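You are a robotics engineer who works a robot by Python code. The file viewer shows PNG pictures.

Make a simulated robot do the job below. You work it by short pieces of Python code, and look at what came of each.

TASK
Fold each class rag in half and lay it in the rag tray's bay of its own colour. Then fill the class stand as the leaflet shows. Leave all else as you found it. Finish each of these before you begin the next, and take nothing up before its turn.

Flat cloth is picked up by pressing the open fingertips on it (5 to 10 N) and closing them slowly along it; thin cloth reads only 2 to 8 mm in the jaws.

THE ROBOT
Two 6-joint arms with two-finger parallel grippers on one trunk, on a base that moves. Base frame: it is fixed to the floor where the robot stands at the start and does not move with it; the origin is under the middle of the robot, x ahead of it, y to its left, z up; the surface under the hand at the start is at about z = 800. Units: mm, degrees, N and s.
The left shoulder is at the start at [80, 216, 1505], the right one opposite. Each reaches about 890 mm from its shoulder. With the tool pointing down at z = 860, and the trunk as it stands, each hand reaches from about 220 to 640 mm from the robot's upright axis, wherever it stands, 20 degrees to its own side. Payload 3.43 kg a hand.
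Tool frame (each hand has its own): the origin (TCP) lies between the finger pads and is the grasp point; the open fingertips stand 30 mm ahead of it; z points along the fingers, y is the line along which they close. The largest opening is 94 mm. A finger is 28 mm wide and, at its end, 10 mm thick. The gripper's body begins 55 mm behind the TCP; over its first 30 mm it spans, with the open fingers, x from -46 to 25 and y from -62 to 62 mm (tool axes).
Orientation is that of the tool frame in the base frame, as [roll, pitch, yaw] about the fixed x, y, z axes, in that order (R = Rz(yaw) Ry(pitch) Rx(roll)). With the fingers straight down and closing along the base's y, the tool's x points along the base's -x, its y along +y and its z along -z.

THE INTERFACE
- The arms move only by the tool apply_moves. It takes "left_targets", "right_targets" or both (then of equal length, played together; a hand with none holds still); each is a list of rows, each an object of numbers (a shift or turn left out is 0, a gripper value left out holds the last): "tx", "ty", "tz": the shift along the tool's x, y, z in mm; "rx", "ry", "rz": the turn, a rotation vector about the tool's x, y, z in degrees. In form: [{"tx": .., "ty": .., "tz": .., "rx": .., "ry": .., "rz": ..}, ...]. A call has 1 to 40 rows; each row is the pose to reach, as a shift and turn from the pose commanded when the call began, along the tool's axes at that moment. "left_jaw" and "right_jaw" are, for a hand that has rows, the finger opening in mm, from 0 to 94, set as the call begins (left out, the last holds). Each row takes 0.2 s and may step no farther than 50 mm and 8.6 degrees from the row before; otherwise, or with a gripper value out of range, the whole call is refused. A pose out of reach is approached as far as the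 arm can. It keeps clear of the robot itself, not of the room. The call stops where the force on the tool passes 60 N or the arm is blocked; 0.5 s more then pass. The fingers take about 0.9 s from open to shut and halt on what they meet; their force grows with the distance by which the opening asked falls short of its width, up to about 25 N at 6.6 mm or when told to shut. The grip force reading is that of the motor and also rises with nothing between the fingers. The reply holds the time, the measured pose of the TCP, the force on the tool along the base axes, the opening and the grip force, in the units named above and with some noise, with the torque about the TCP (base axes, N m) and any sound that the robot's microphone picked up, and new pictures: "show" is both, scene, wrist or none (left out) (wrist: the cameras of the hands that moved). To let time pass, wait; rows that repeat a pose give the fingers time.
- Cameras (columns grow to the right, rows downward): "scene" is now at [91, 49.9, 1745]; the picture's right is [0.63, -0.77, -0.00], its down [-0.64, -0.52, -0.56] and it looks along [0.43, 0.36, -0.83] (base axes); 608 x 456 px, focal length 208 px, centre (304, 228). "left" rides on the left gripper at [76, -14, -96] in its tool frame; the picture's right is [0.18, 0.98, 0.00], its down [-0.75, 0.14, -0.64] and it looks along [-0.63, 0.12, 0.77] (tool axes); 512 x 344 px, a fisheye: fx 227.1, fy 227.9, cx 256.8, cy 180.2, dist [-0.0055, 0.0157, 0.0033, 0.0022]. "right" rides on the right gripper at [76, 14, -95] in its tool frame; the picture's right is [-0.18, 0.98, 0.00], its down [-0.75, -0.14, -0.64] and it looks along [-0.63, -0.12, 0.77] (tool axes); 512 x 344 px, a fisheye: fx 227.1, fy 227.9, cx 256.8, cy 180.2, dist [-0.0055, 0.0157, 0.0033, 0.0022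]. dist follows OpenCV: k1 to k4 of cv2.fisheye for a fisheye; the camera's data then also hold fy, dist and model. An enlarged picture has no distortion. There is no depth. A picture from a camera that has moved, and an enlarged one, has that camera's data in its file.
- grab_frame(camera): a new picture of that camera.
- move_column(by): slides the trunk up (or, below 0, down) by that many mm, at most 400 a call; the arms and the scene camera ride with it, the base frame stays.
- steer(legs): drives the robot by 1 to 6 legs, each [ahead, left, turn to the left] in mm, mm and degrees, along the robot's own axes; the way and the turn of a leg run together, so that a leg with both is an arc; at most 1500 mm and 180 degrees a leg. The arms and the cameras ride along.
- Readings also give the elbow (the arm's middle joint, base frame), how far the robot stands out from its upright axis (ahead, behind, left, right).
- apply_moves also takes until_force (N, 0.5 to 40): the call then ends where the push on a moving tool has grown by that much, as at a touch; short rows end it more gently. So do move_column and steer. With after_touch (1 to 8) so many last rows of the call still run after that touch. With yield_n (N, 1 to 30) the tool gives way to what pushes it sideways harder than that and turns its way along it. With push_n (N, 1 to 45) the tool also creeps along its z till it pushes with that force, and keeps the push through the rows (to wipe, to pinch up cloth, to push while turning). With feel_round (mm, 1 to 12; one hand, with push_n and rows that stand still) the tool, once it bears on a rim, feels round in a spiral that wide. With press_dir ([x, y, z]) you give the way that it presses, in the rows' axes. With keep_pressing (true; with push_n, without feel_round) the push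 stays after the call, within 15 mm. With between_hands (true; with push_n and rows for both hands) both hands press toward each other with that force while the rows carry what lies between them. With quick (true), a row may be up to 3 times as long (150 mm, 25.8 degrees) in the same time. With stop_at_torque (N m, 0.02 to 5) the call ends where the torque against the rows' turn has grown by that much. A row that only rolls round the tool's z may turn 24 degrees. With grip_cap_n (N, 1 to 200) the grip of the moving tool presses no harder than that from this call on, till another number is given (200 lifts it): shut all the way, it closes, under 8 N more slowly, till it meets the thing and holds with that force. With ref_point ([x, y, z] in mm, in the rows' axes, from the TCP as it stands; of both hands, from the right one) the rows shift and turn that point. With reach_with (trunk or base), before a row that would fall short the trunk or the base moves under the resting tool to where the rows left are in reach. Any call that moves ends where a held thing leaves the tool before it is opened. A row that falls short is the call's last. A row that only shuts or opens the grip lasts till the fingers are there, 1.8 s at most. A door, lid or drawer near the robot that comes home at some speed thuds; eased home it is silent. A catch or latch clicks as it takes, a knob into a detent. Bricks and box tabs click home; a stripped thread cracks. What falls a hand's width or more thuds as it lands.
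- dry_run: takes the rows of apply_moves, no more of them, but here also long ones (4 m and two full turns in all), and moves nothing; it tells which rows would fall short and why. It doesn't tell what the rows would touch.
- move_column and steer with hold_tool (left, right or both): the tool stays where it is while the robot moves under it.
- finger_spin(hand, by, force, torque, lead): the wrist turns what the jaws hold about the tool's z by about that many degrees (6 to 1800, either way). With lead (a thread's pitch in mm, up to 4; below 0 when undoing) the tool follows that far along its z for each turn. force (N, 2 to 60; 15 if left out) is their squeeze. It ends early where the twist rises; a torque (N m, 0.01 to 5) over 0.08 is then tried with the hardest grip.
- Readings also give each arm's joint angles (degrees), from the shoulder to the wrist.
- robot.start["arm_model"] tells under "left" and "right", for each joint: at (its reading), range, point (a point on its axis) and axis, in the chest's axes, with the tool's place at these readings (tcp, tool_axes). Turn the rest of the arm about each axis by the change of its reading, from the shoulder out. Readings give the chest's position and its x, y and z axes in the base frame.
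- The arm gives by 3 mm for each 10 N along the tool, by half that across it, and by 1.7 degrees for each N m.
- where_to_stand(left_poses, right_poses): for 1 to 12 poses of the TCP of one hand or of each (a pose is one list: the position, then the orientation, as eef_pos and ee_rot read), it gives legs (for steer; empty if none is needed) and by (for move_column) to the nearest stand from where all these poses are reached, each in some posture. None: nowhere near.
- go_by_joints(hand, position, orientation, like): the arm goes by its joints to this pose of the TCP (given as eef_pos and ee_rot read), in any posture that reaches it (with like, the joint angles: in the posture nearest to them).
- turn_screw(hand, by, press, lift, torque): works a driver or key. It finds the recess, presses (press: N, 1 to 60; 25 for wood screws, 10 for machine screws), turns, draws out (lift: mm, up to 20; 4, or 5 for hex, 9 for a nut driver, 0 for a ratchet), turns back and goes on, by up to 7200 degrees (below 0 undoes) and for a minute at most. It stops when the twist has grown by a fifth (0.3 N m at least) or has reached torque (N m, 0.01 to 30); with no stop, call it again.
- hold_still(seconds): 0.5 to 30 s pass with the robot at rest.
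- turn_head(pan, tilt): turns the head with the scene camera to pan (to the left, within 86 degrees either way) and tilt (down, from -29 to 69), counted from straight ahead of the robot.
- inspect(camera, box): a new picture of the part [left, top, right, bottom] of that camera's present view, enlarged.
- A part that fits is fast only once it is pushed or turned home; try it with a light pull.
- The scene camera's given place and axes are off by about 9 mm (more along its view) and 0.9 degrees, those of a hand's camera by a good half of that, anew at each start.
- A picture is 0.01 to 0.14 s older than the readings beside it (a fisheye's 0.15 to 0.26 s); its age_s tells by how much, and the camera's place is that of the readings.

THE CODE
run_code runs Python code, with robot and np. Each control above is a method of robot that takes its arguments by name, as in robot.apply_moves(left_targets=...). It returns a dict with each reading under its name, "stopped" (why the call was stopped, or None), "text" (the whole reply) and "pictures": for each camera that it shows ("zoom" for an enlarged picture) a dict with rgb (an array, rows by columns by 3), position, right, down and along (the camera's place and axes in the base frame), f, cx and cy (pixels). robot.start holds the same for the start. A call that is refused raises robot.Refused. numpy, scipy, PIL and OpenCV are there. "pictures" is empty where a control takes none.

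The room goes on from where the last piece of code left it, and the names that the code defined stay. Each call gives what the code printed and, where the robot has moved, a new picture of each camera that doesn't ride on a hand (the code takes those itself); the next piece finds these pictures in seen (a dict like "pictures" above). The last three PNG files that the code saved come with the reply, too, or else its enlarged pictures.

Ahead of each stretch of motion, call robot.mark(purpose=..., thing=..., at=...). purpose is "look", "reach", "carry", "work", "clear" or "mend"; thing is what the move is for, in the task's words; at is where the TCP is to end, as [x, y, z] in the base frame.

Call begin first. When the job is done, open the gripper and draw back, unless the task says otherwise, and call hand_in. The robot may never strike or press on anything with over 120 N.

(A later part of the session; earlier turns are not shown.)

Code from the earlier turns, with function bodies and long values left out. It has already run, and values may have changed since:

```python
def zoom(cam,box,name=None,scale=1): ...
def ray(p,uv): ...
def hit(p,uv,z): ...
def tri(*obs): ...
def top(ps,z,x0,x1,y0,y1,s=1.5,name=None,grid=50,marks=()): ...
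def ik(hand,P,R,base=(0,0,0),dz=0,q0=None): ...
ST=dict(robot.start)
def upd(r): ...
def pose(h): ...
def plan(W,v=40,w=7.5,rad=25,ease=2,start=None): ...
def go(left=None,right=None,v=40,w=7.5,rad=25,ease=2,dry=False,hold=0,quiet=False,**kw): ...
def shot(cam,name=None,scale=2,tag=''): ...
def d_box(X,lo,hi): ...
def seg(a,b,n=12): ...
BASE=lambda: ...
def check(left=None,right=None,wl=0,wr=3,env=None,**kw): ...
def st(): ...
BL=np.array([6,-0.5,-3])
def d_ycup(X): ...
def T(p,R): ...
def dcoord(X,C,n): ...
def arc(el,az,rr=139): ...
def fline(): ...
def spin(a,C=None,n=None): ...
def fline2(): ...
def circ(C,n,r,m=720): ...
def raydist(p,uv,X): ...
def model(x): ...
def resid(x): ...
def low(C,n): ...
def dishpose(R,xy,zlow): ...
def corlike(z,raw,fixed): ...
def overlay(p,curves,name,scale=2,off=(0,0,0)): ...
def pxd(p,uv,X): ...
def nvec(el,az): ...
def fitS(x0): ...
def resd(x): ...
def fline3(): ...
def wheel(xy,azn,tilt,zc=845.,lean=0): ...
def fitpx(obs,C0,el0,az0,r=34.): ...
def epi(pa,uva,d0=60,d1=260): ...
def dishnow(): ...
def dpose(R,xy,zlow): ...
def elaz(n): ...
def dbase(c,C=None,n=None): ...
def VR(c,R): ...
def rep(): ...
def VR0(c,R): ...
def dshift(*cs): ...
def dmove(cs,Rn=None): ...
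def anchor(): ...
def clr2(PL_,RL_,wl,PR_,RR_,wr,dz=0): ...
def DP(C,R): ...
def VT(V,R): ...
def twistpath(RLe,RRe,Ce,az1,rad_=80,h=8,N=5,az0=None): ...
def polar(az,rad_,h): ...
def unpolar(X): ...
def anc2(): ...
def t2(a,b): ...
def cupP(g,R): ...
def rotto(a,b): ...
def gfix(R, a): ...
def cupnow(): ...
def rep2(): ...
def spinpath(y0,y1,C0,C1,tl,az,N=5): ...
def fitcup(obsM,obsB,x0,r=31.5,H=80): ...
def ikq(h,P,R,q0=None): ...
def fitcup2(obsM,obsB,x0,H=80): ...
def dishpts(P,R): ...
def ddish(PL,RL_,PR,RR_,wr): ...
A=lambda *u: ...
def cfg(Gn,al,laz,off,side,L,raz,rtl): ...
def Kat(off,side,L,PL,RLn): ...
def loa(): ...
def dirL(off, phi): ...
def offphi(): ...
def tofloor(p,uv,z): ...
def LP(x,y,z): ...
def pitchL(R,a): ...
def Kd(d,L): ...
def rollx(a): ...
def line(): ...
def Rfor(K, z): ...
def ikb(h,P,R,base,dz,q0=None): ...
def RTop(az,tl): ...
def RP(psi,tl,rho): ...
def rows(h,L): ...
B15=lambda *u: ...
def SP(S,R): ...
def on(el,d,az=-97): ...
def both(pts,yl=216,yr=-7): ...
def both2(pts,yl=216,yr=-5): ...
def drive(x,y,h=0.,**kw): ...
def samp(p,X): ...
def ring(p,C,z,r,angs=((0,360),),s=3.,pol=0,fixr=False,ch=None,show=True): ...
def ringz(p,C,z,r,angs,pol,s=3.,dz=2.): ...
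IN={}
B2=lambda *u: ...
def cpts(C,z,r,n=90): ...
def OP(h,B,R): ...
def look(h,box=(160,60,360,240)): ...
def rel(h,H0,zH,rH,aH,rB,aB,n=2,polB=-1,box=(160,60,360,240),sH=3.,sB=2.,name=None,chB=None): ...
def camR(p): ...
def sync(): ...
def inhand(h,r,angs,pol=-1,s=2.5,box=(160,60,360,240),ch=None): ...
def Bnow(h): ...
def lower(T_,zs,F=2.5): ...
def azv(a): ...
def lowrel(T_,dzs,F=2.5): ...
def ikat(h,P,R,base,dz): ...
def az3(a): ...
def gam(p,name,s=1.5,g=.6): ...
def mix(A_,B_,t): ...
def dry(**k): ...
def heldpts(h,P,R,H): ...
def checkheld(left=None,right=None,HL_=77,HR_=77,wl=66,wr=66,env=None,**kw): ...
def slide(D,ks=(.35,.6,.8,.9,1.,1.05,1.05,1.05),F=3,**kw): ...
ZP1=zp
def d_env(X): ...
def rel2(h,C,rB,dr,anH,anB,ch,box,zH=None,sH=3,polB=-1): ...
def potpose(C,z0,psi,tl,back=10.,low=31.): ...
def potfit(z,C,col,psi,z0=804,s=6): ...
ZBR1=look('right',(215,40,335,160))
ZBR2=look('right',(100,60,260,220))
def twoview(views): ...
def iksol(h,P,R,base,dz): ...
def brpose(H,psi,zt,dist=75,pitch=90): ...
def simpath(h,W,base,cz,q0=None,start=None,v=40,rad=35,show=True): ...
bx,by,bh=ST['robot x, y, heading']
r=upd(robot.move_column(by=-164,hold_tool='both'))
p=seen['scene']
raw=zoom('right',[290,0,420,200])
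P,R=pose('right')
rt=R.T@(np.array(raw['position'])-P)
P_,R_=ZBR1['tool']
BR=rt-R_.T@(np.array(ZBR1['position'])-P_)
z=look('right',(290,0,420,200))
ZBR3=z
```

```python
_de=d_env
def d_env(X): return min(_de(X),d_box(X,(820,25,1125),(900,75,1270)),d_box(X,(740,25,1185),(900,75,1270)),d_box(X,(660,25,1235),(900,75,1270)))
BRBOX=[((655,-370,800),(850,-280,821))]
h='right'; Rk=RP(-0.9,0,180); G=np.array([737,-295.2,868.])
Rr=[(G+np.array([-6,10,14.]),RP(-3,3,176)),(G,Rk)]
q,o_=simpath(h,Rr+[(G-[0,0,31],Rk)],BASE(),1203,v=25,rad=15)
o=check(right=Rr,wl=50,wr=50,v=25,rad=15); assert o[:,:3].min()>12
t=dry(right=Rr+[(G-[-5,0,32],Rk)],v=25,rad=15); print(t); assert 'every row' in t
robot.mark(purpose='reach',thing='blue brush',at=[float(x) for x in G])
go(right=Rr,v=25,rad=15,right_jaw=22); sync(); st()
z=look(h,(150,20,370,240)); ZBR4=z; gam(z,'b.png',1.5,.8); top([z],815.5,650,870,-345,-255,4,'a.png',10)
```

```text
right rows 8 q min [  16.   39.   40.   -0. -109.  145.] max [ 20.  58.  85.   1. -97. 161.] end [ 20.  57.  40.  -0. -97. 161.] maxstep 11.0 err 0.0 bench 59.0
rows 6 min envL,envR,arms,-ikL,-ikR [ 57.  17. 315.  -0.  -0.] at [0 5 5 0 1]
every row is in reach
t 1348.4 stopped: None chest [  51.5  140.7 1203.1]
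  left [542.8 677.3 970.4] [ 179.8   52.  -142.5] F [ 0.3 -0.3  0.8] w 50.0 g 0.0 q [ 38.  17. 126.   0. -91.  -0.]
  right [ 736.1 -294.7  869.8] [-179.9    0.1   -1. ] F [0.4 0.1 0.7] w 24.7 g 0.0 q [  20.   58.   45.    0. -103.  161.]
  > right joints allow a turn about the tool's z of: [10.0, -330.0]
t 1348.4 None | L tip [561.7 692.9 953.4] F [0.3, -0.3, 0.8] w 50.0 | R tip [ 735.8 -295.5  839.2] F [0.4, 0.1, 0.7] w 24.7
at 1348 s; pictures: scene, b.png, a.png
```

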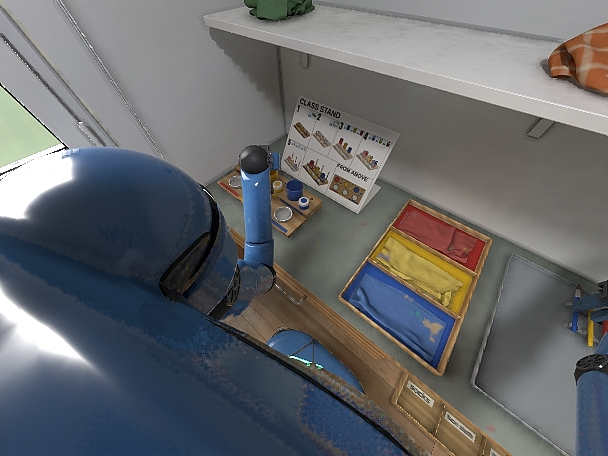

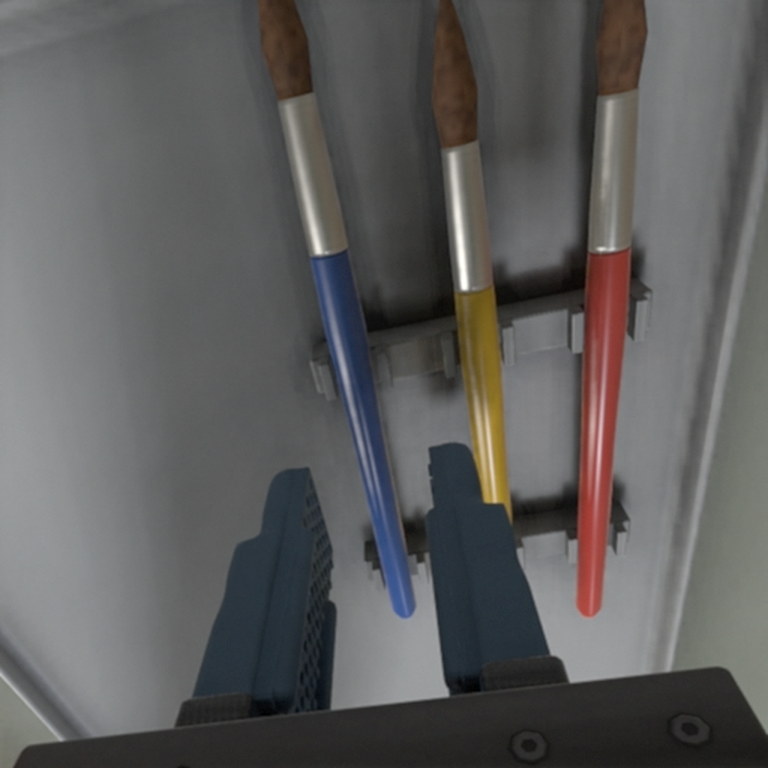

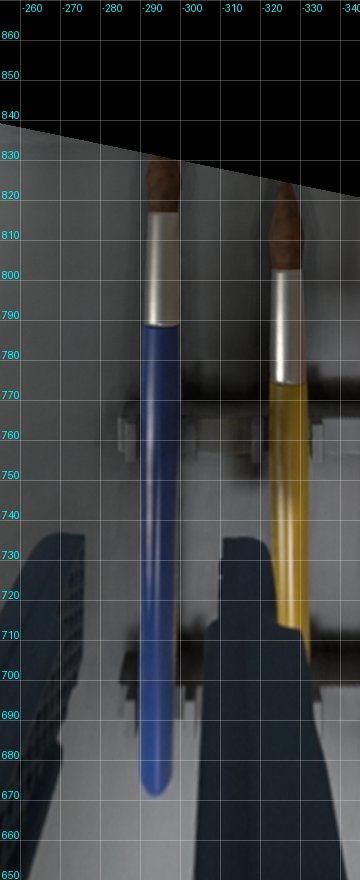

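```python
P,R=pose(h); print(P,ST['right_gripper_width'])
G=np.array([738.6,-294.8,837.5])
robot.mark(purpose='reach',thing='blue brush',at=[float(x) for x in G])
rw=rows(h,[(np.array([G[0],G[1],zz]),Rk) for zz in (862,855,848,842,837.5)])
upd(robot.apply_moves(right_targets=rw,until_force=3)); print(ST['stopped']); sync(); st()
z=look(h,(150,20,370,240)); ZBR5=z; gam(z,'b.png',1.5,.8); top([z],815.5,650,830,-345,-255,4,'a.png',10)
```

```text
[ 735.9 -295.5  869.2] 24.7
None
t 1350.1 None | L tip [561.7 692.9 953.3] F [0.0, 0.2, 0.3] w 50.0 | R tip [ 739.6 -294.6  806.7] F [-0.2, -0.6, -0.1] w 21.8
at 1350 s; pictures: scene, b.png, a.png
```

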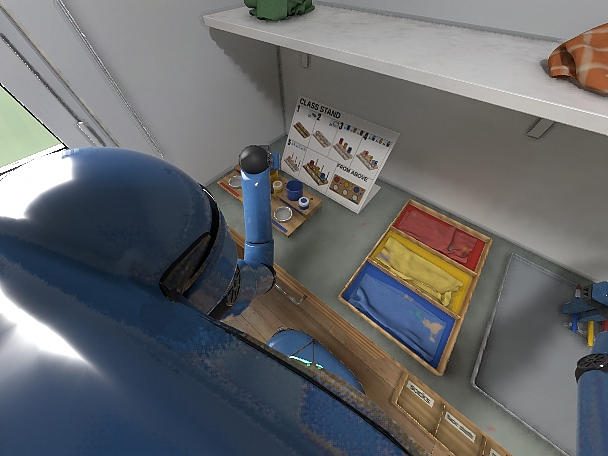

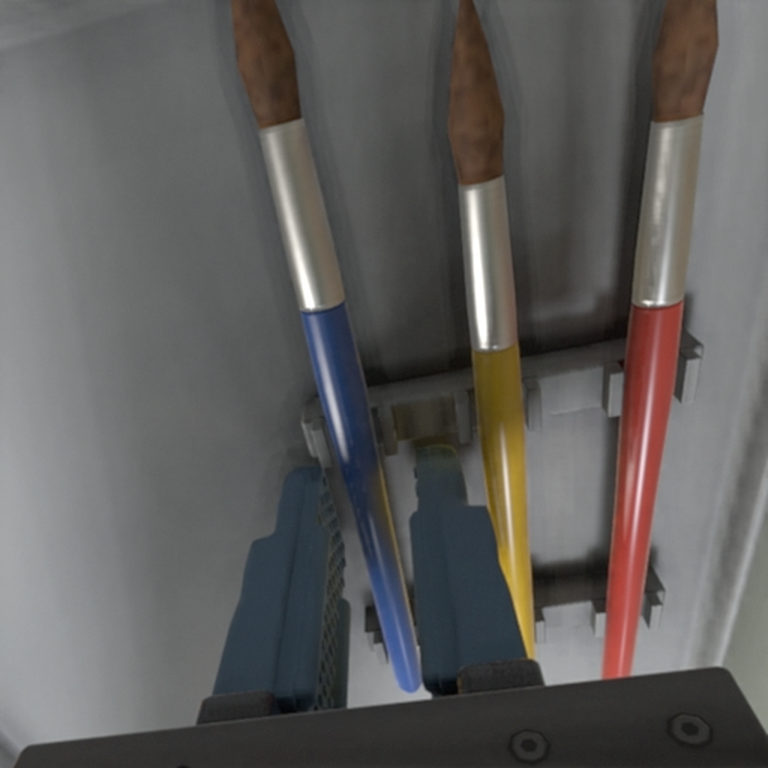

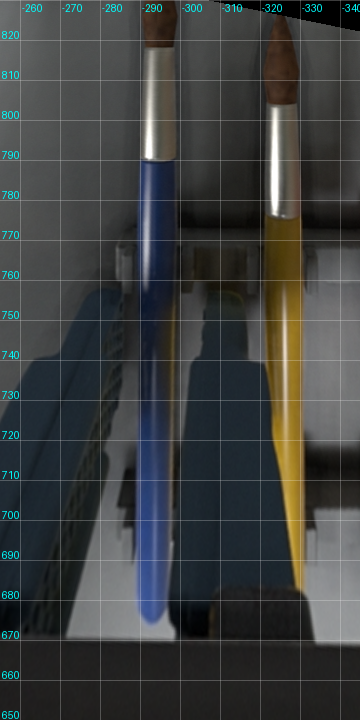

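```python
for nm,zz,pb,pr,pb2 in (('hover',ZBR4,(329,255),(610,251),(296,96)),('down',ZBR5,(323,309),(657,305),(282,123))):
    a=hit(zz,np.array(pb)/1.5,817.5); b=hit(zz,np.array(pr)/1.5,817.5); c=hit(zz,np.array(pb2)/1.5,817.5); print(nm,np.round(zz['position'],1),zz['tool'][0].round(1),(a-b).round(1),'ferrule',np.linalg.norm(a-c).round(1))
for zz,pb,pr in ((ZBR1,(639/2,855/2),(319/2,854/2)),(ZBR3,(152,248),(252,298))):
    print((hit(zz,pb,817.5)-hit(zz,pr,817.5)).round(1),np.round(zz['position'],1))
print(tri((ZBR4,np.array((610,251))/1.5),(ZBR5,np.array((657,305))/1.5)),tri((ZBR3,(252,298)),(ZBR5,np.array((657,305))/1.5)),tri((ZBR3,(152,248)),(ZBR5,np.array((323,309))/1.5)))
z=look(h,(150,20,370,240)); print(np.round(z['position'],1)); gam(zoom(h,[220,110,300,190]),'a.png',1.5,.7)
```

```text
hover [ 817.4 -310.9  966.8] [ 735.9 -295.5  869.2] [12.  61.9  0. ] ferrule 28.4
down [ 821.1 -310.1  934.4] [ 739.7 -294.7  836.7] [11.8 60.8  0. ] ferrule 28.0
[12.  63.3  0. ] [ 541.1 -351.1 1002. ]
[11.9 61.9  0. ] [ 752.4 -208.6 1017. ]
(array([ 770.7, -364.1,  795.7]), [0.24017149964327583, 0.2401714996432215]) (array([ 780.1, -353.7,  821.9]), [0.08271626946310727, 0.08271626946306347]) (array([ 791.6, -294.5,  819.9]), [0.8436754338727529, 0.8436754338725303])
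[ 821.1 -310.1  934.4]
at 1350 s; pictures: a.png
```

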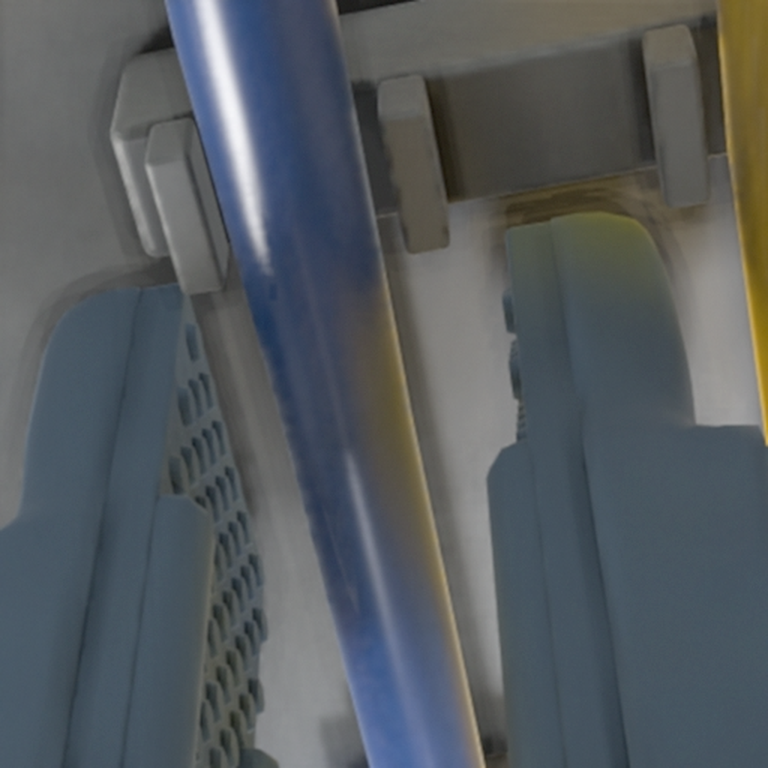

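```python
P,R=pose(h)
upd(robot.apply_moves(right_targets=rows(h,[(P+np.array([-.3,0.3,-2.5]),R)]),until_force=2)); print(ST['stopped'])
r=upd(robot.apply_moves(right_targets=[{}],right_jaw=0,grip_cap_n=22)); sync(); st(); print(ST['right_grip_force'],ST['right_ft_torque'])
z=look(h,(150,20,370,240)); ZBR6=z; gam(z,'b.png',1.5,.8)
```

```text
stopped in row 1 (right hand): the force on the tool changed by as much as was asked; the commanded pose now lies on the row's line, as far along as the tool got
t 1352.3 None | L tip [561.5 692.9 953.4] F [0.4, 0.0, -0.6] w 50.0 | R tip [ 738.7 -294.8  804.1] F [-0.3, 0.3, 0.7] w 8.6
21.3 [0.01, -0.05, 0.01]
at 1352 s; pictures: scene, b.png
```

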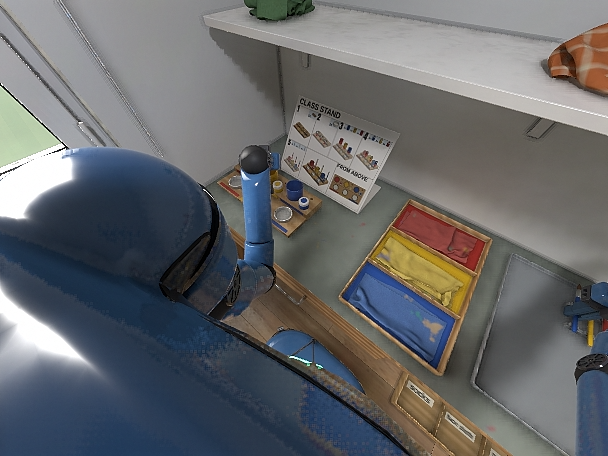

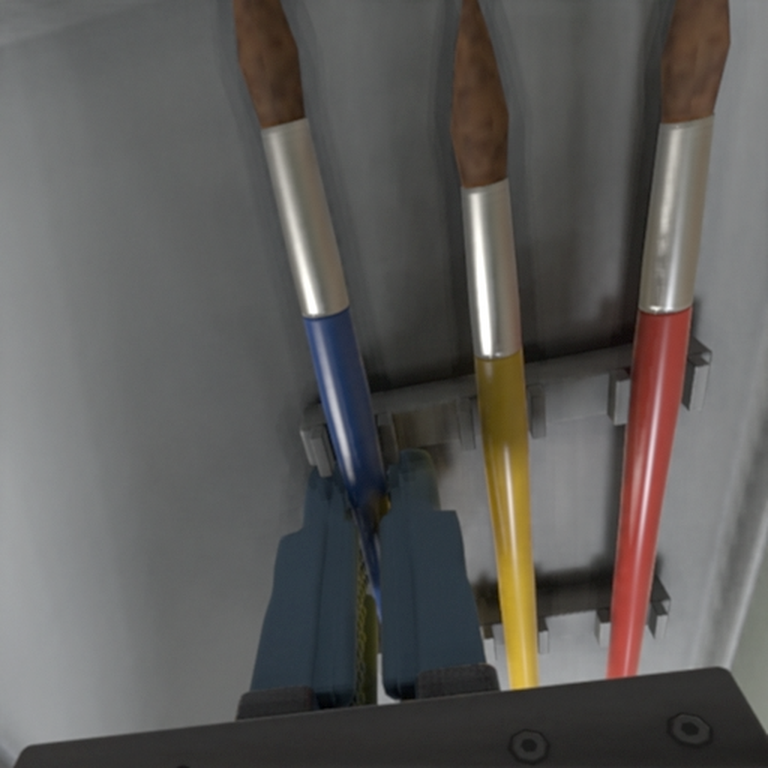

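```python
IN[h]=(np.array([-68.5,0,18.5]),np.array([1.,0,0]),4.6)
def heldpts(h,P,R,H):
    b,u,r_=IN[h]; B=P+R@b; U=R@u; e1=np.cross(U,R[:,1]); e1/=np.linalg.norm(e1); e2=np.cross(U,e1); a=np.linspace(0,2*np.pi,12,endpoint=False)
    return np.vstack([B+U*k+r_*(np.outer(np.cos(a),e1)+np.outer(np.sin(a),e2)) for k in np.linspace(0,H,12)])
P,R=pose(h); BRBOX=[((655,-370,800),(850,-320,821))]
Rb=RP(82,90,180); Hbb=np.array([597.5,533.])
Rr=[(P+np.array([0,0,25.]),R),(np.array([725,-255,890.]),RP(6,8,180)),(np.array([680,-60,920.]),RP(30,35,180)),(np.array([610,200,935.]),RP(56,65,180)),OP(h,[560,420,868],RP(76,86,180)),OP(h,[555,480,860],Rb)]
full=Rr+[OP(h,np.r_[Hbb,848],Rb),OP(h,np.r_[Hbb,808],Rb)]
q,o_=simpath(h,full,BASE(),1203,v=40,rad=30); print(o_[::3].round())
o=check(right=Rr,wl=50,wr=9,v=40,rad=30); print(o.round()[:,1:3].T)
o2=checkheld(right=Rr,HL_=0,HR_=171,wl=50,wr=9,v=40,rad=30); print(o2[:,1].round())
print(dry(right=full,v=40,rad=30))
```

```text
right rows 25 q min [ -42.   13.   37.    0. -110.   75.] max [ 19.  57. 116. 101. -41. 161.] end [-42.  44.  37. 101. -41.  75.] maxstep 16.0 err 0.0 bench -4.0
[[  19.   57.   41.    0.  -98.  161.    0.  151.]
 [  16.   42.   79.    7. -110.  157.    0.   73.]
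 [   8.   30.  102.   17. -106.  155.    0.   20.]
 [  -1.   21.  113.   26.  -96.  155.    0.   -4.]
 [ -12.   15.  116.   33.  -81.  153.    0.   13.]
 [ -23.   14.  110.   40.  -65.  146.    0.   16.]
 [ -34.   18.   96.   55.  -49.  132.    0.   13.]
 [ -41.   32.   66.   81.  -42.  102.    0.   30.]
 [ -42.   44.   37.  101.  -41.   75.    0.   -1.]]
rows 23 min envL,envR,arms,-ikL,-ikR [ 58.  12. 109.  -0.  -0.] at [ 0  0 22  0 21]
[[ 12.  26.  50.  59.  64.  69.  66.  60.  63.  66.  69.  72.  76.  79.  83.  85.  62.  52.  63.  57.  55.  54.  54.]
 [315. 315. 315. 315. 315. 315. 315. 315. 315. 315. 315. 315. 314. 314. 313. 297. 266. 236. 207. 175. 140. 119. 109.]]
held: envL,envR,L-Rhand,R-Lhand [999.  18. 999. 102.] [ 0  0  0 22]
[18. 36. 50. 54. 54. 55. 56. 50. 35. 34. 34. 34. 35. 36. 37. 37. 44. 55. 61. 63. 61. 41. 30.]
every row is in reach
at 1352 s; pictures: scene
```

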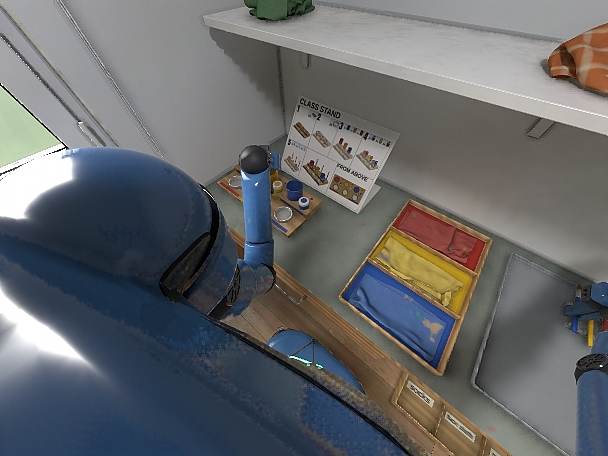

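```python
def simpath(h,W,base,cz,q0=None,start=None,v=40,rad=35,show=True):
    pl=plan({h:W},v=v,rad=rad,start={h:start} if start is not None else None)[h]
    q=np.array(ST[h+'_joint angles']) if q0 is None else np.array(q0,float); o=[]
    OB=[((318,-1500,0),(900,950,801)),((352,-52,0),(850,243,832)),((420,492,0),(627,917,834)),((385,-395,0),(852,-125,815))]
    for P,R in pl:
        q,e,pts_=ik(h,P,R,base=base,dz=cz-1505.6,q0=q); fa=seg(pts_[3],pts_[5]); ua=seg(pts_[1],pts_[3])
        bench=min(min(d_box(fa,*b)-48,d_box(ua,*b)-62) for b in OB)
        o.append(np.r_[q[[0,1,3,4,5,6]],e,bench])
    o=np.array(o)
    if show: print(h,'rows',len(o),'q min',o[:,:6].min(0).round(),'max',o[:,:6].max(0).round(),'end',o[-1,:6].round(),'maxstep',np.abs(np.diff(o[:,:6],axis=0)).max().round(),'err',o[:,6].max().round(1),'bench',o[:,7].min().round(),'at',o[:,7].argmin())
    return q,o
Rr=[(P+np.array([0,0,25.]),R),(np.array([738,-255,890.]),RP(6,8,180)),(np.array([735,-50,915.]),RP(28,35,180)),(np.array([655,200,935.]),RP(54,63,180)),OP(h,[570,415,868],RP(76,85,180)),OP(h,[555,480,860],Rb)]
full=Rr+[OP(h,np.r_[Hbb,848],Rb),OP(h,np.r_[Hbb,810],Rb)]
q,o_=simpath(h,full,BASE(),1203,v=40,rad=30); print(o_[:,7].round())
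o=check(right=Rr,wl=50,wr=9,v=40,rad=30); print(o.round()[:,1:3].T)
o2=checkheld(right=Rr,HL_=0,HR_=171,wl=50,wr=9,v=40,rad=30); print(o2[:,1].round())
print(dry(right=full,v=40,rad=30))
```

```text
right rows 26 q min [ -42.   18.   38.    0. -107.   76.] max [ 19.  58. 106. 100. -41. 161.] end [-42.  43.  38. 100. -41.  76.] maxstep 14.0 err 0.0 bench 8.0 at 10
[164. 150. 124. 101.  83.  68.  52.  37.  23.  13.   8.   8.  11.  16.  21.  22.  25.  25.  24.  23.  23.  25.  37.  41.  30.  22.]
rows 23 min envL,envR,arms,-ikL,-ikR [ 58.  12. 109.  -0.  -0.] at [ 0  0 22  0 18]
[[ 12.  27.  50.  58.  62.  67.  59.  55.  59.  62.  66.  70.  74.  79.  83.  66.  41.  28.  45.  45.  48.  52.  54.]
 [315. 315. 315. 315. 315. 315. 315. 315. 315. 315. 315. 314. 314. 313. 312. 310. 280. 248. 216. 177. 141. 119. 109.]]
held: envL,envR,L-Rhand,R-Lhand [999.  19. 999. 102.] [ 0  0  0 22]
[19. 36. 50. 53. 52. 52. 52. 39. 31. 31. 32. 33. 34. 36. 37. 37. 19. 30. 52. 63. 61. 40. 30.]
every row is in reach
at 1352 s; pictures: scene
```

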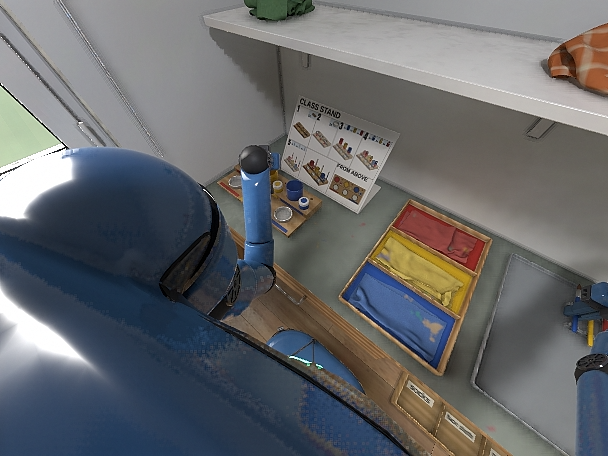

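```python
Rr=[(P+np.array([0,0,25.]),R),(np.array([742,-255,900.]),RP(6,8,180)),(np.array([760,-50,960.]),RP(28,35,180)),(np.array([655,180,965.]),RP(54,64,180)),OP(h,[565,405,875],RP(76,86,180)),OP(h,[555,480,860],Rb)]
full=Rr+[OP(h,np.r_[Hbb,848],Rb),OP(h,np.r_[Hbb,810],Rb)]
q,o_=simpath(h,full,BASE(),1203,v=40,rad=30); print(o_[:,7].round()); assert o_[:,7].min()>18 and o_[:,6].max()<1
o=check(right=Rr,wl=50,wr=9,v=40,rad=30); o2=checkheld(right=Rr,HL_=0,HR_=171,wl=50,wr=9,v=40,rad=30); print(o[:,1].round(),o2[:,1].round()); assert o[2:,1].min()>25 and o2[2:,1].min()>22
t=dry(right=full,v=40,rad=30); assert 'every row' in t
robot.mark(purpose='carry',thing='blue brush',at=[float(x) for x in Rr[-1][0]])
go(right=Rr,v=40,rad=30); sync(); st(); print(Bnow(h),ST['right_joint angles'])
shot('right','a.png',2); zoom('scene',[250,150,360,260],'b.png',1.5)
```

```text
right rows 26 q min [ -42.   18.   38.    0. -107.   76.] max [ 19.  58. 109. 100. -41. 161.] end [-42.  43.  38. 100. -41.  76.] maxstep 15.0 err 0.0 bench 7.0 at 12
[164. 152. 130. 113. 100.  89.  76.  65.  50.  33.  18.   9.   7.  11.  18.  22.  24.  27.  25.  23.  22.  25.  37.  41.  30.  22.]
Traceback (most recent call last):
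  File "code752", line 3, in <module>
    q,o_=simpath(h,full,BASE(),1203,v=40,rad=30); print(o_[:,7].round()); assert o_[:,7].min()>18 and o_[:,6].max()<1
                                                                                 ^^^^^^^^^^^^^^^^^^^^^^^^^^^^^^^^^^^^
AssertionError
at 1352 s; pictures: none, as the robot has not moved
```

```python
best=[]
for x3,t3,x4,y4,t4,p4,x5,y5,t5,p5 in ((740,25,700,170,45,56,610,330,74,72),(735,22,690,160,42,58,600,320,72,74),(750,28,705,180,48,58,605,330,76,74)):
    Rr=[(P+np.array([0,0,25.]),R),(np.array([742,-255,895.]),RP(6,6,180)),(np.array([x3,-50,925.]),RP(30,t3,180)),(np.array([x4,y4,945.]),RP(p4,t4,180)),(np.array([x5,y5,945.]),RP(p5,t5,180)),OP(h,[555,480,860],Rb)]
    full=Rr+[OP(h,np.r_[Hbb,848],Rb),OP(h,np.r_[Hbb,810],Rb)]
    q,o_=simpath(h,full,BASE(),1203,v=40,rad=30); print(o_[:,7].round())
    o=check(right=Rr,wl=50,wr=9,v=40,rad=30); o2=checkheld(right=Rr,HL_=0,HR_=171,wl=50,wr=9,v=40,rad=30); print(o[:,1].round(),o2[:,1].round()); best.append(Rr)
```

```text
right rows 26 q min [ -42.   23.   38.    0. -109.   76.] max [ 19.  58.  98. 100. -41. 161.] end [-42.  43.  38. 100. -41.  76.] maxstep 15.0 err 0.0 bench 13.0 at 15
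[164. 154. 134. 116. 101.  87.  73.  61.  51.  42.  36.  32.  30.  26.  17.  13.  14.  19.  24.  26.  26.  27.  37.  41.  30.  22.]
rows 23 min envL,envR,arms,-ikL,-ikR [ 58.  12. 109.  -0.  -0.] at [ 0  0 22  0 18]
held: envL,envR,L-Rhand,R-Lhand [999.  -0. 999. 102.] [ 0 16  0 22]
[12. 29. 56. 65. 70. 75. 66. 65. 69. 72. 76. 80. 84. 88. 89. 57. 29. 18. 35. 31. 41. 49. 54.] [19. 39. 50. 50. 52. 55. 59. 56. 49. 50. 51. 52. 53. 53. 51. 28. -0. 21. 43. 62. 59. 40. 30.]
right rows 26 q min [ -42.   22.   38.    0. -110.   76.] max [ 19.  58. 100. 100. -41. 161.] end [-42.  43.  38. 100. -41.  76.] maxstep 14.0 err 0.0 bench 12.0 at 15
[164. 155. 134. 117. 102.  89.  75.  64.  54.  45.  38.  34.  31.  25.  16.  12.  14.  20.  25.  26.  26.  27.  37.  41.  30.  22.]
rows 23 min envL,envR,arms,-ikL,-ikR [ 58.  12. 109.  -0.  -0.] at [ 0  0 22  0 18]
held: envL,envR,L-Rhand,R-Lhand [999.  10. 999. 102.] [ 0 16  0 22]
[12. 28. 56. 65. 70. 76. 67. 65. 69. 72. 76. 80. 85. 88. 89. 63. 38. 32. 45. 36. 43. 50. 54.] [19. 39. 50. 51. 54. 58. 62. 59. 52. 53. 53. 54. 55. 54. 51. 29. 10. 35. 54. 62. 59. 40. 30.]
right rows 26 q min [ -42.   23.   38.    0. -108.   76.] max [ 19.  58.  97. 100. -41. 161.] end [-42.  43.  38. 100. -41.  76.] maxstep 15.0 err 0.0 bench 13.0 at 15
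[165. 154. 134. 115. 100.  87.  73.  61.  50.  42.  36.  32.  30.  27.  19.  13.  14.  19.  24.  25.  25.  27.  37.  41.  30.  22.]
rows 23 min envL,envR,arms,-ikL,-ikR [ 58.  12. 109.  -0.  -0.] at [ 0  0 22  0 18]
held: envL,envR,L-Rhand,R-Lhand [999.   2. 999. 102.] [ 0 16  0 22]
[12. 29. 56. 65. 70. 75. 66. 65. 69. 73. 76. 80. 84. 88. 90. 56. 30. 21. 38. 33. 41. 50. 54.] [19. 39. 49. 48. 48. 49. 52. 52. 47. 48. 49. 50. 51. 52. 50. 28.  2. 25. 48. 63. 59. 40. 30.]
at 1352 s; pictures: none, as the robot has not moved
```

```python
Rr=[(P+np.array([0,0,25.]),R),(np.array([742,-255,895.]),RP(6,6,180)),(np.array([735,-50,925.]),RP(30,22,180)),(np.array([682,145,945.]),RP(58,42,180)),(np.array([590,300,945.]),RP(74,70,180)),OP(h,[555,480,860],Rb)]
full=Rr+[OP(h,np.r_[Hbb,848],Rb),OP(h,np.r_[Hbb,810],Rb)]
q,o_=simpath(h,full,BASE(),1203,v=40,rad=30); print(o_[:,7].round()); assert o_[:,7].min()>8 and o_[:,6].max()<1
o=check(right=Rr,wl=50,wr=9,v=40,rad=30); o2=checkheld(right=Rr,HL_=0,HR_=171,wl=50,wr=9,v=40,rad=30); print(o[:,1].round(),o2[:,1].round()); assert o[2:,1].min()>25 and o2[2:,1].min()>22
t=dry(right=full,v=40,rad=30); assert 'every row' in t
robot.mark(purpose='carry',thing='blue brush',at=[float(x) for x in Rr[-1][0]])
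go(right=Rr,v=40,rad=30); sync(); st(); print(Bnow(h),ST['right_joint angles'])
shot('right','a.png',2); zoom('scene',[250,150,360,260],'b.png',1.5)
```

```text
right rows 26 q min [ -42.   21.   38.    0. -110.   76.] max [ 19.  58. 103. 100. -41. 161.] end [-42.  43.  38. 100. -41.  76.] maxstep 14.0 err 0.0 bench 11.0 at 14
[164. 154. 134. 117. 102.  89.  75.  64.  53.  42.  35.  29.  25.  17.  11.  12.  18.  24.  26.  25.  25.  26.  37.  41.  30.  22.]
rows 23 min envL,envR,arms,-ikL,-ikR [ 58.  12. 109.  -0.  -0.] at [ 0  0 22  0 18]
held: envL,envR,L-Rhand,R-Lhand [999.  19. 999. 102.] [ 0  0  0 22]
[12. 28. 56. 65. 70. 76. 67. 65. 69. 73. 77. 81. 86. 88. 89. 74. 50. 48. 56. 43. 46. 51. 54.] [19. 39. 50. 51. 54. 58. 62. 59. 52. 53. 53. 54. 55. 53. 51. 35. 31. 52. 64. 61. 58. 40. 30.]
t 1357.3 stopped: None chest [  51.4  141.  1203.1]
  left [542.7 677.5 970.2] [ 179.8   52.  -142.5] F [1.1 0.5 0.8] w 50.0 g 0.1 q [ 38.  17. 126.   0. -91.  -0.]
  right [552.5 462.5 927.9] [ 86.9 -89.6 175.2] F [ 0.1 -0.4 -0.4] w 8.6 g 21.2 q [-40.  27.  76.  76. -43. 108.]
  > right joints allow a turn about the tool's z of: [60.0, -280.0]
t 1357.3 None | L tip [561.6 693.1 953.2] F [1.1, 0.5, 0.8] w 50.0 | R tip [556.6 490.7 929.3] F [0.1, -0.4, -0.4] w 8.6
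[555.4 479.2 860.8] [-40.5, 27.0, 0.0, 75.5, 76.3, -43.1, 108.1]
at 1357 s; pictures: scene, a.png, b.png
```

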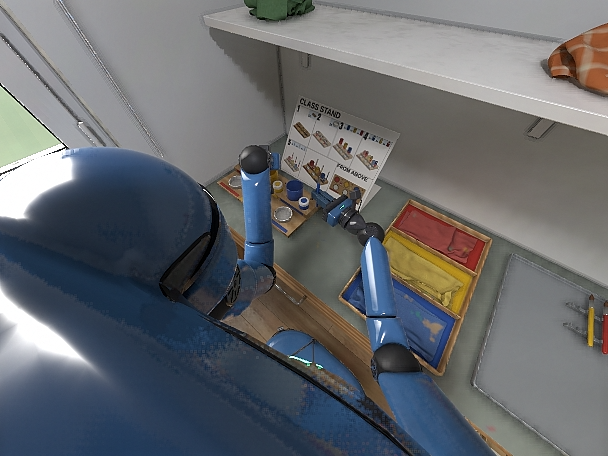

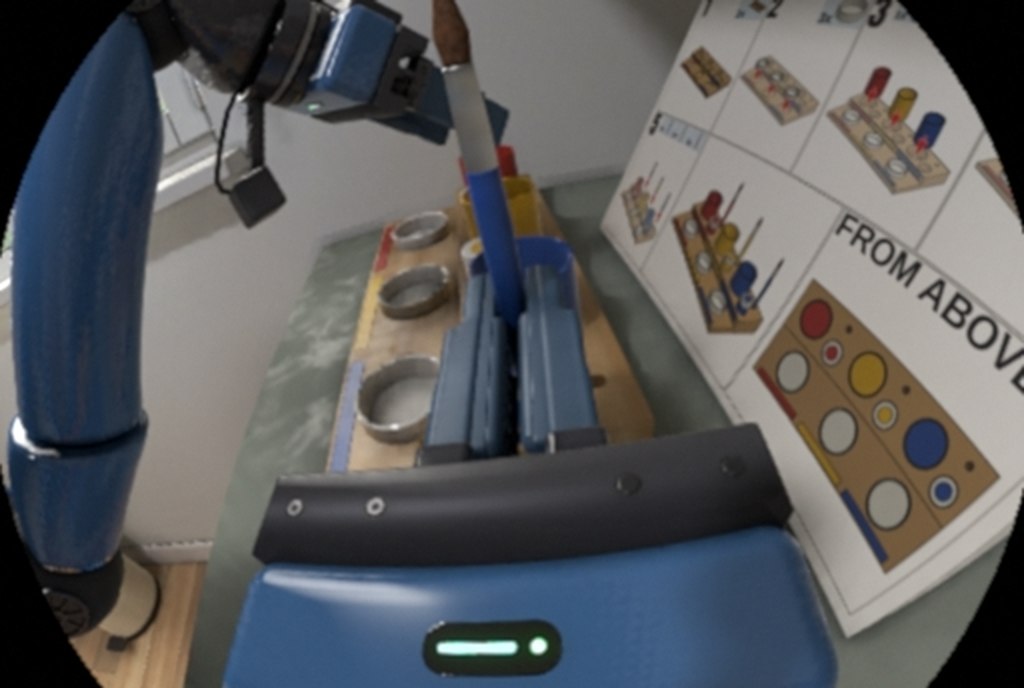

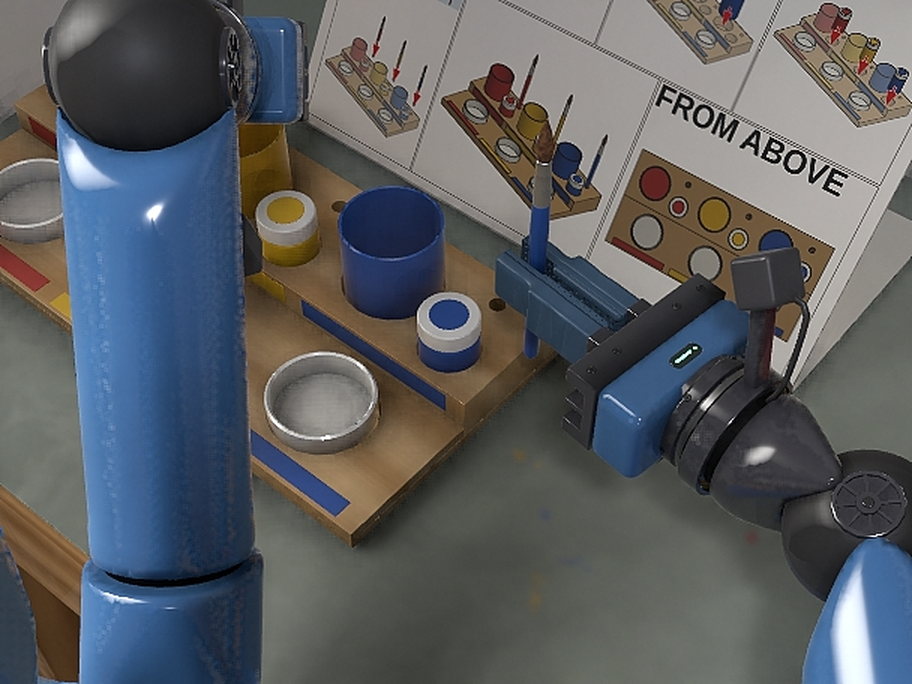

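```python
z=look(h,(275,160,335,220)); gam(z,'a.png',1.2,.7); ZH1=z
zs=zoom('scene',[296,186,326,216],'b.png',1.5); print(zs['rgb'].shape,zs['position'])
z2=look(h,(150,20,370,240)); overlay(z2,[(np.array([Bnow(h)+pose(h)[1][:,0]*k for k in np.arange(0,172,5.)]),'red')],'c.png',1.2)
```

```text
(456, 608, 3) [ 142.7  190.9 1442.7]
at 1357 s; pictures: a.png, b.png, c.png
```

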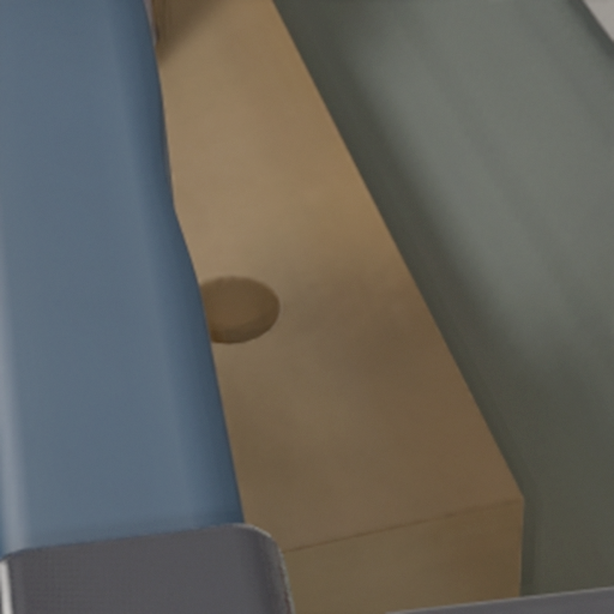

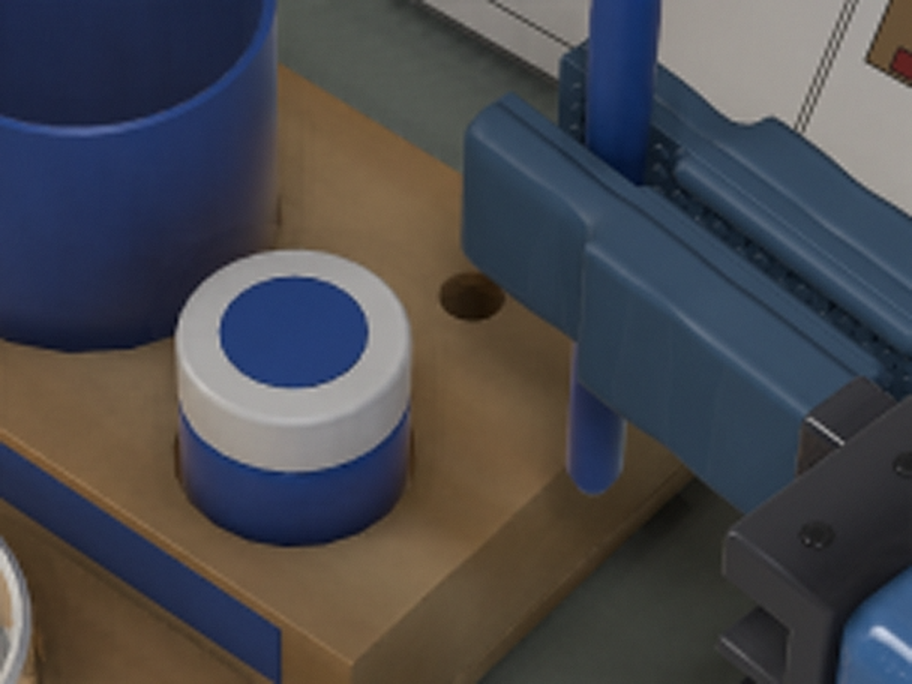

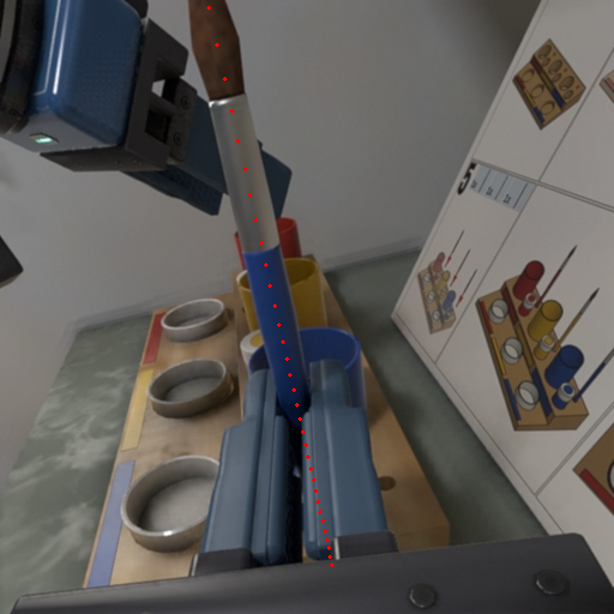

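```python
B=Bnow(h); hp=hit(ZH1,(232/1.2,310/1.2),834); a=ring(ZH1,hp,834,5.55,((-100,100),),s=1.5,pol=1,fixr=True); print('hand cam hole',a[:2],'B',B, a[:2]-B[:2])
for dh in (23,26,29):
    hs=hit(zs,(472/1.5,296/1.5),834); ts=hit(zs,(593/1.5,480/1.5),834+dh); print(dh,(hs-ts)[:2].round(1))
d=twoview([(ZH1['position'],a,B),(zs['position'],hs,hit(zs,(593/1.5,480/1.5),860))]); print('two views',d)
```

```text
ring z 834 C [593.9 544.1] r 5.55 n 67 med 0.0 inl 1.0
hand cam hole [593.9 544.2] B [555.4 479.2 860.8] [38.4 64.9]
23 [35.6 51.5]
26 [37.7 52.9]
29 [39.8 54.3]
two views [35.2 51.1]
at 1357 s; pictures: none, as the robot has not moved
```

```python
Hbb=B[:2]+[36,52]
Rr=[OP(h,np.r_[B[:2]+[26,30],858],Rb),OP(h,np.r_[Hbb,849],Rb)]
o=check(right=Rr,wl=50,wr=9,v=20,rad=12); assert o[:,:3].min()>10
t=dry(right=Rr+[OP(h,np.r_[Hbb,810],Rb)],v=20,rad=12); assert 'every row' in t
robot.mark(purpose='carry',thing='blue brush',at=[float(x) for x in Rr[-1][0]])
go(right=Rr,v=20,rad=12); sync(); print(Bnow(h),pose(h)[1][:,0])
zs=zoom('scene',[298,186,322,210],'b.png',1.5); shot('right','a.png',2)
```

```text
rows 6 min envL,envR,arms,-ikL,-ikR [58. 17. 86. -0. -0.] at [0 5 5 0 4]
t 1359.0 stopped: None chest [  51.4  140.8 1203.1]
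  left [542.7 677.4 970.3] [ 179.8   52.  -142.5] F [ 0.  -0.3  0.6] w 50.0 g 0.0 q [ 38.  17. 126.   0. -91.  -0.]
  right [586.9 513.4 918.4] [-91.3 -89.7  -6.9] F [-0.2 -0.2  0.6] w 8.6 g 21.4 q [-42.  39.  53.  88. -40.  94.]
  > right joints allow a turn about the tool's z of: [80.0, -260.0]
[588.4 530.4 849.1] [ 0. -0.  1.]
at 1359 s; pictures: scene, b.png, a.png
```

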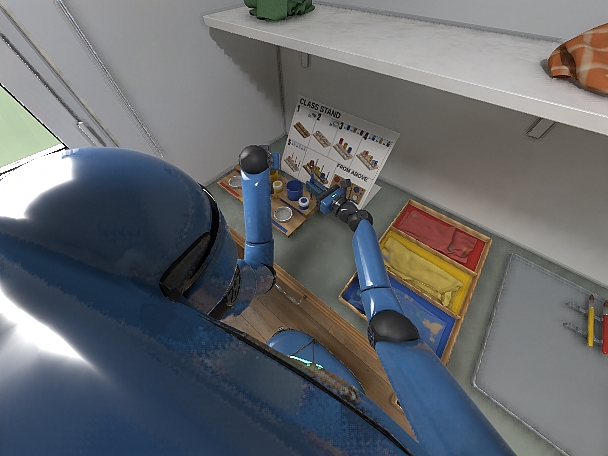

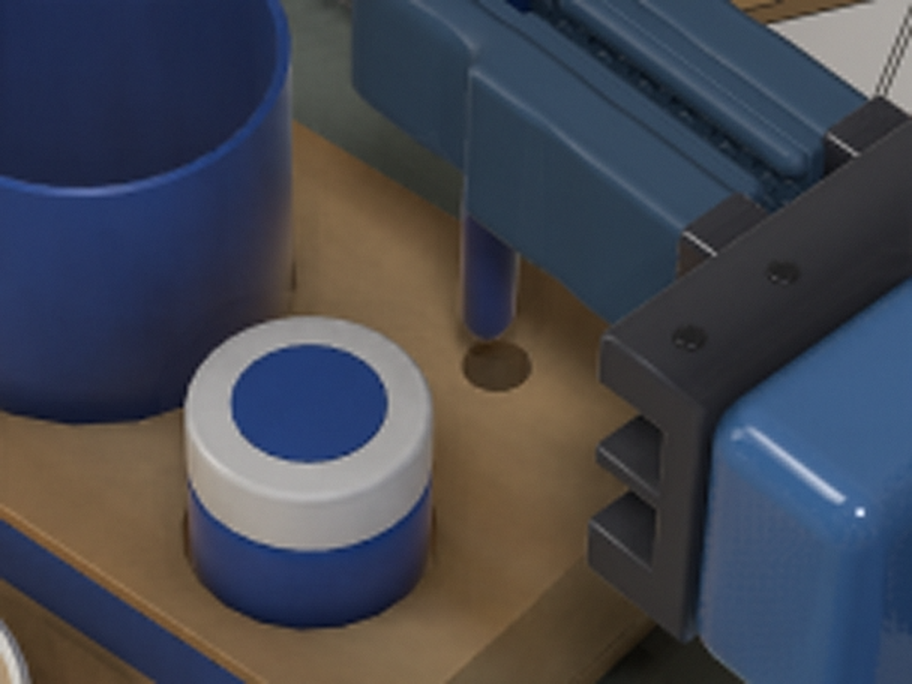

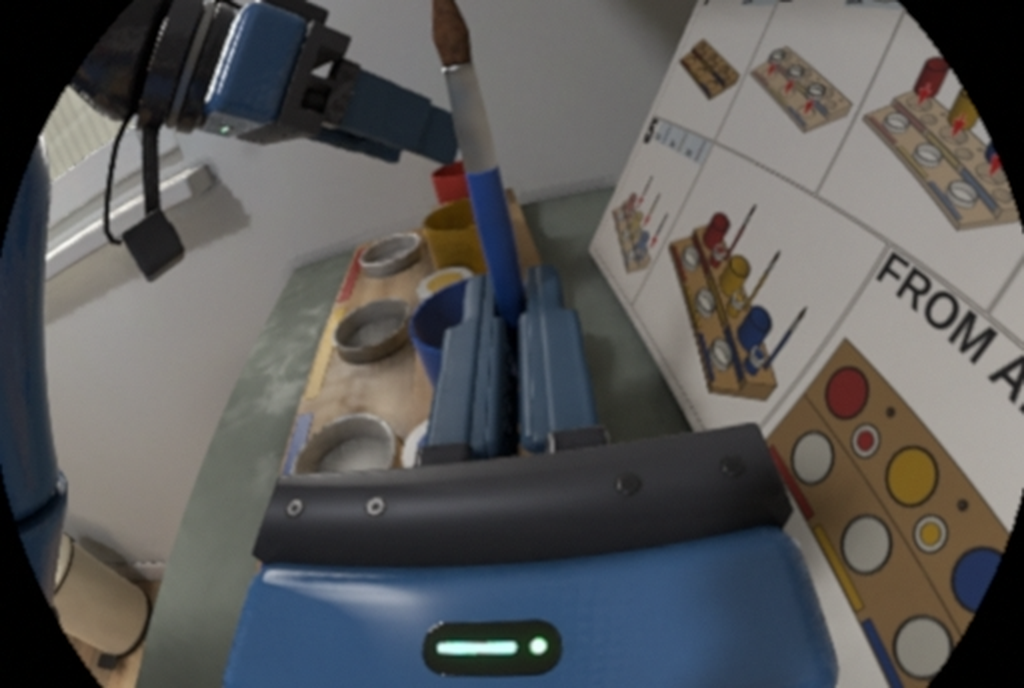

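```python
robot.mark(purpose='carry',thing='blue brush',at=[588.4,512.4,887.])
lowrel({h:(1.4,-0.9)},[-3,-6,-9,-12,-15,-18,-22],F=2.2); sync(); print(Bnow(h))
zs=zoom('scene',[298,186,322,210],'b.png',1.5)
```

```text
stopped in row 7 (right hand): the force on the tool changed by as much as was asked; the commanded pose now lies on the row's line, as far along as the tool got [('right', array([591.8, 530.7, 832.4]), [-0.7, 0.5, 1.1])]
[590.3 530.8 831.8]
at 1361 s; pictures: scene, b.png
```

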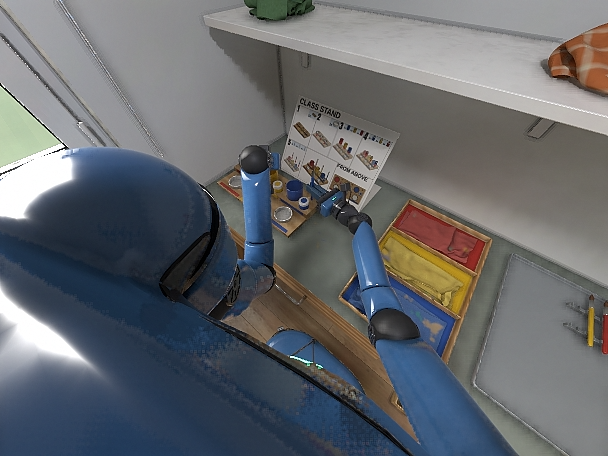

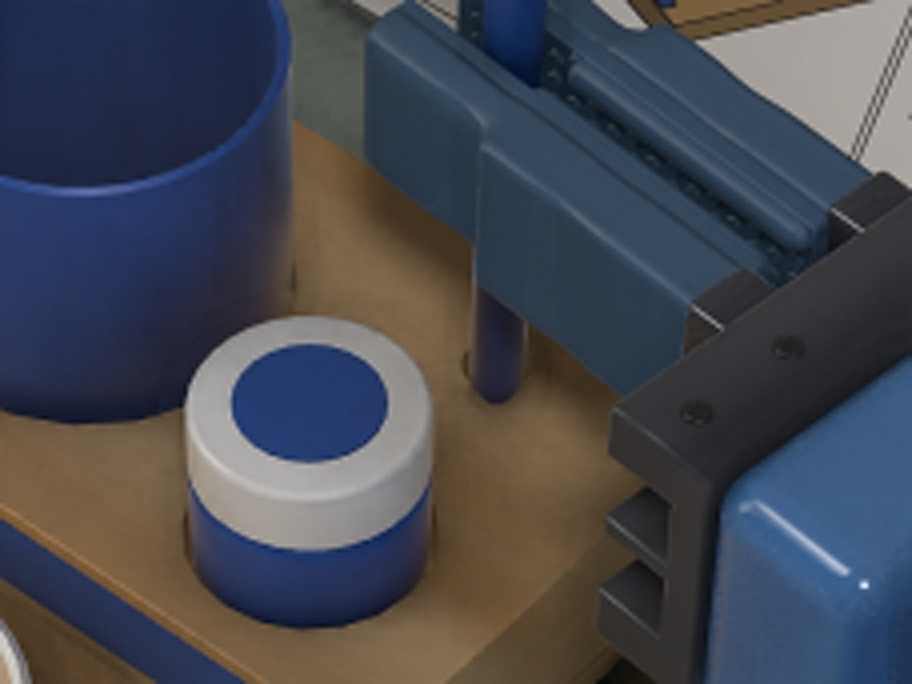

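```python
P,R=pose(h); hs=hit(zs,(496/1.5,366/1.5),834); ts=hit(zs,(496.5/1.5,391/1.5),834); d=(hs-ts)[:2]; print(d)
robot.mark(purpose='carry',thing='blue brush',at=[float(x) for x in P+np.r_[d,-18]])
rw=rows(h,[(P+np.r_[d*k,dz_],R) for k,dz_ in ((.3,1.5),(.9,1.5),(1,0),(1,-3),(1,-6),(1,-10),(1,-14),(1,-17))])
upd(robot.apply_moves(right_targets=rw,until_force=2.5)); print(ST['stopped']); sync(); print(Bnow(h),ST['right_wrist_force'])
zs=zoom('scene',[298,186,322,210],'b.png',1.5)
```

```text
[4.2 3.4]
None
[596.5 533.  814.5] [0.7, 1.5, -0.6]
at 1363 s; pictures: scene, b.png
```

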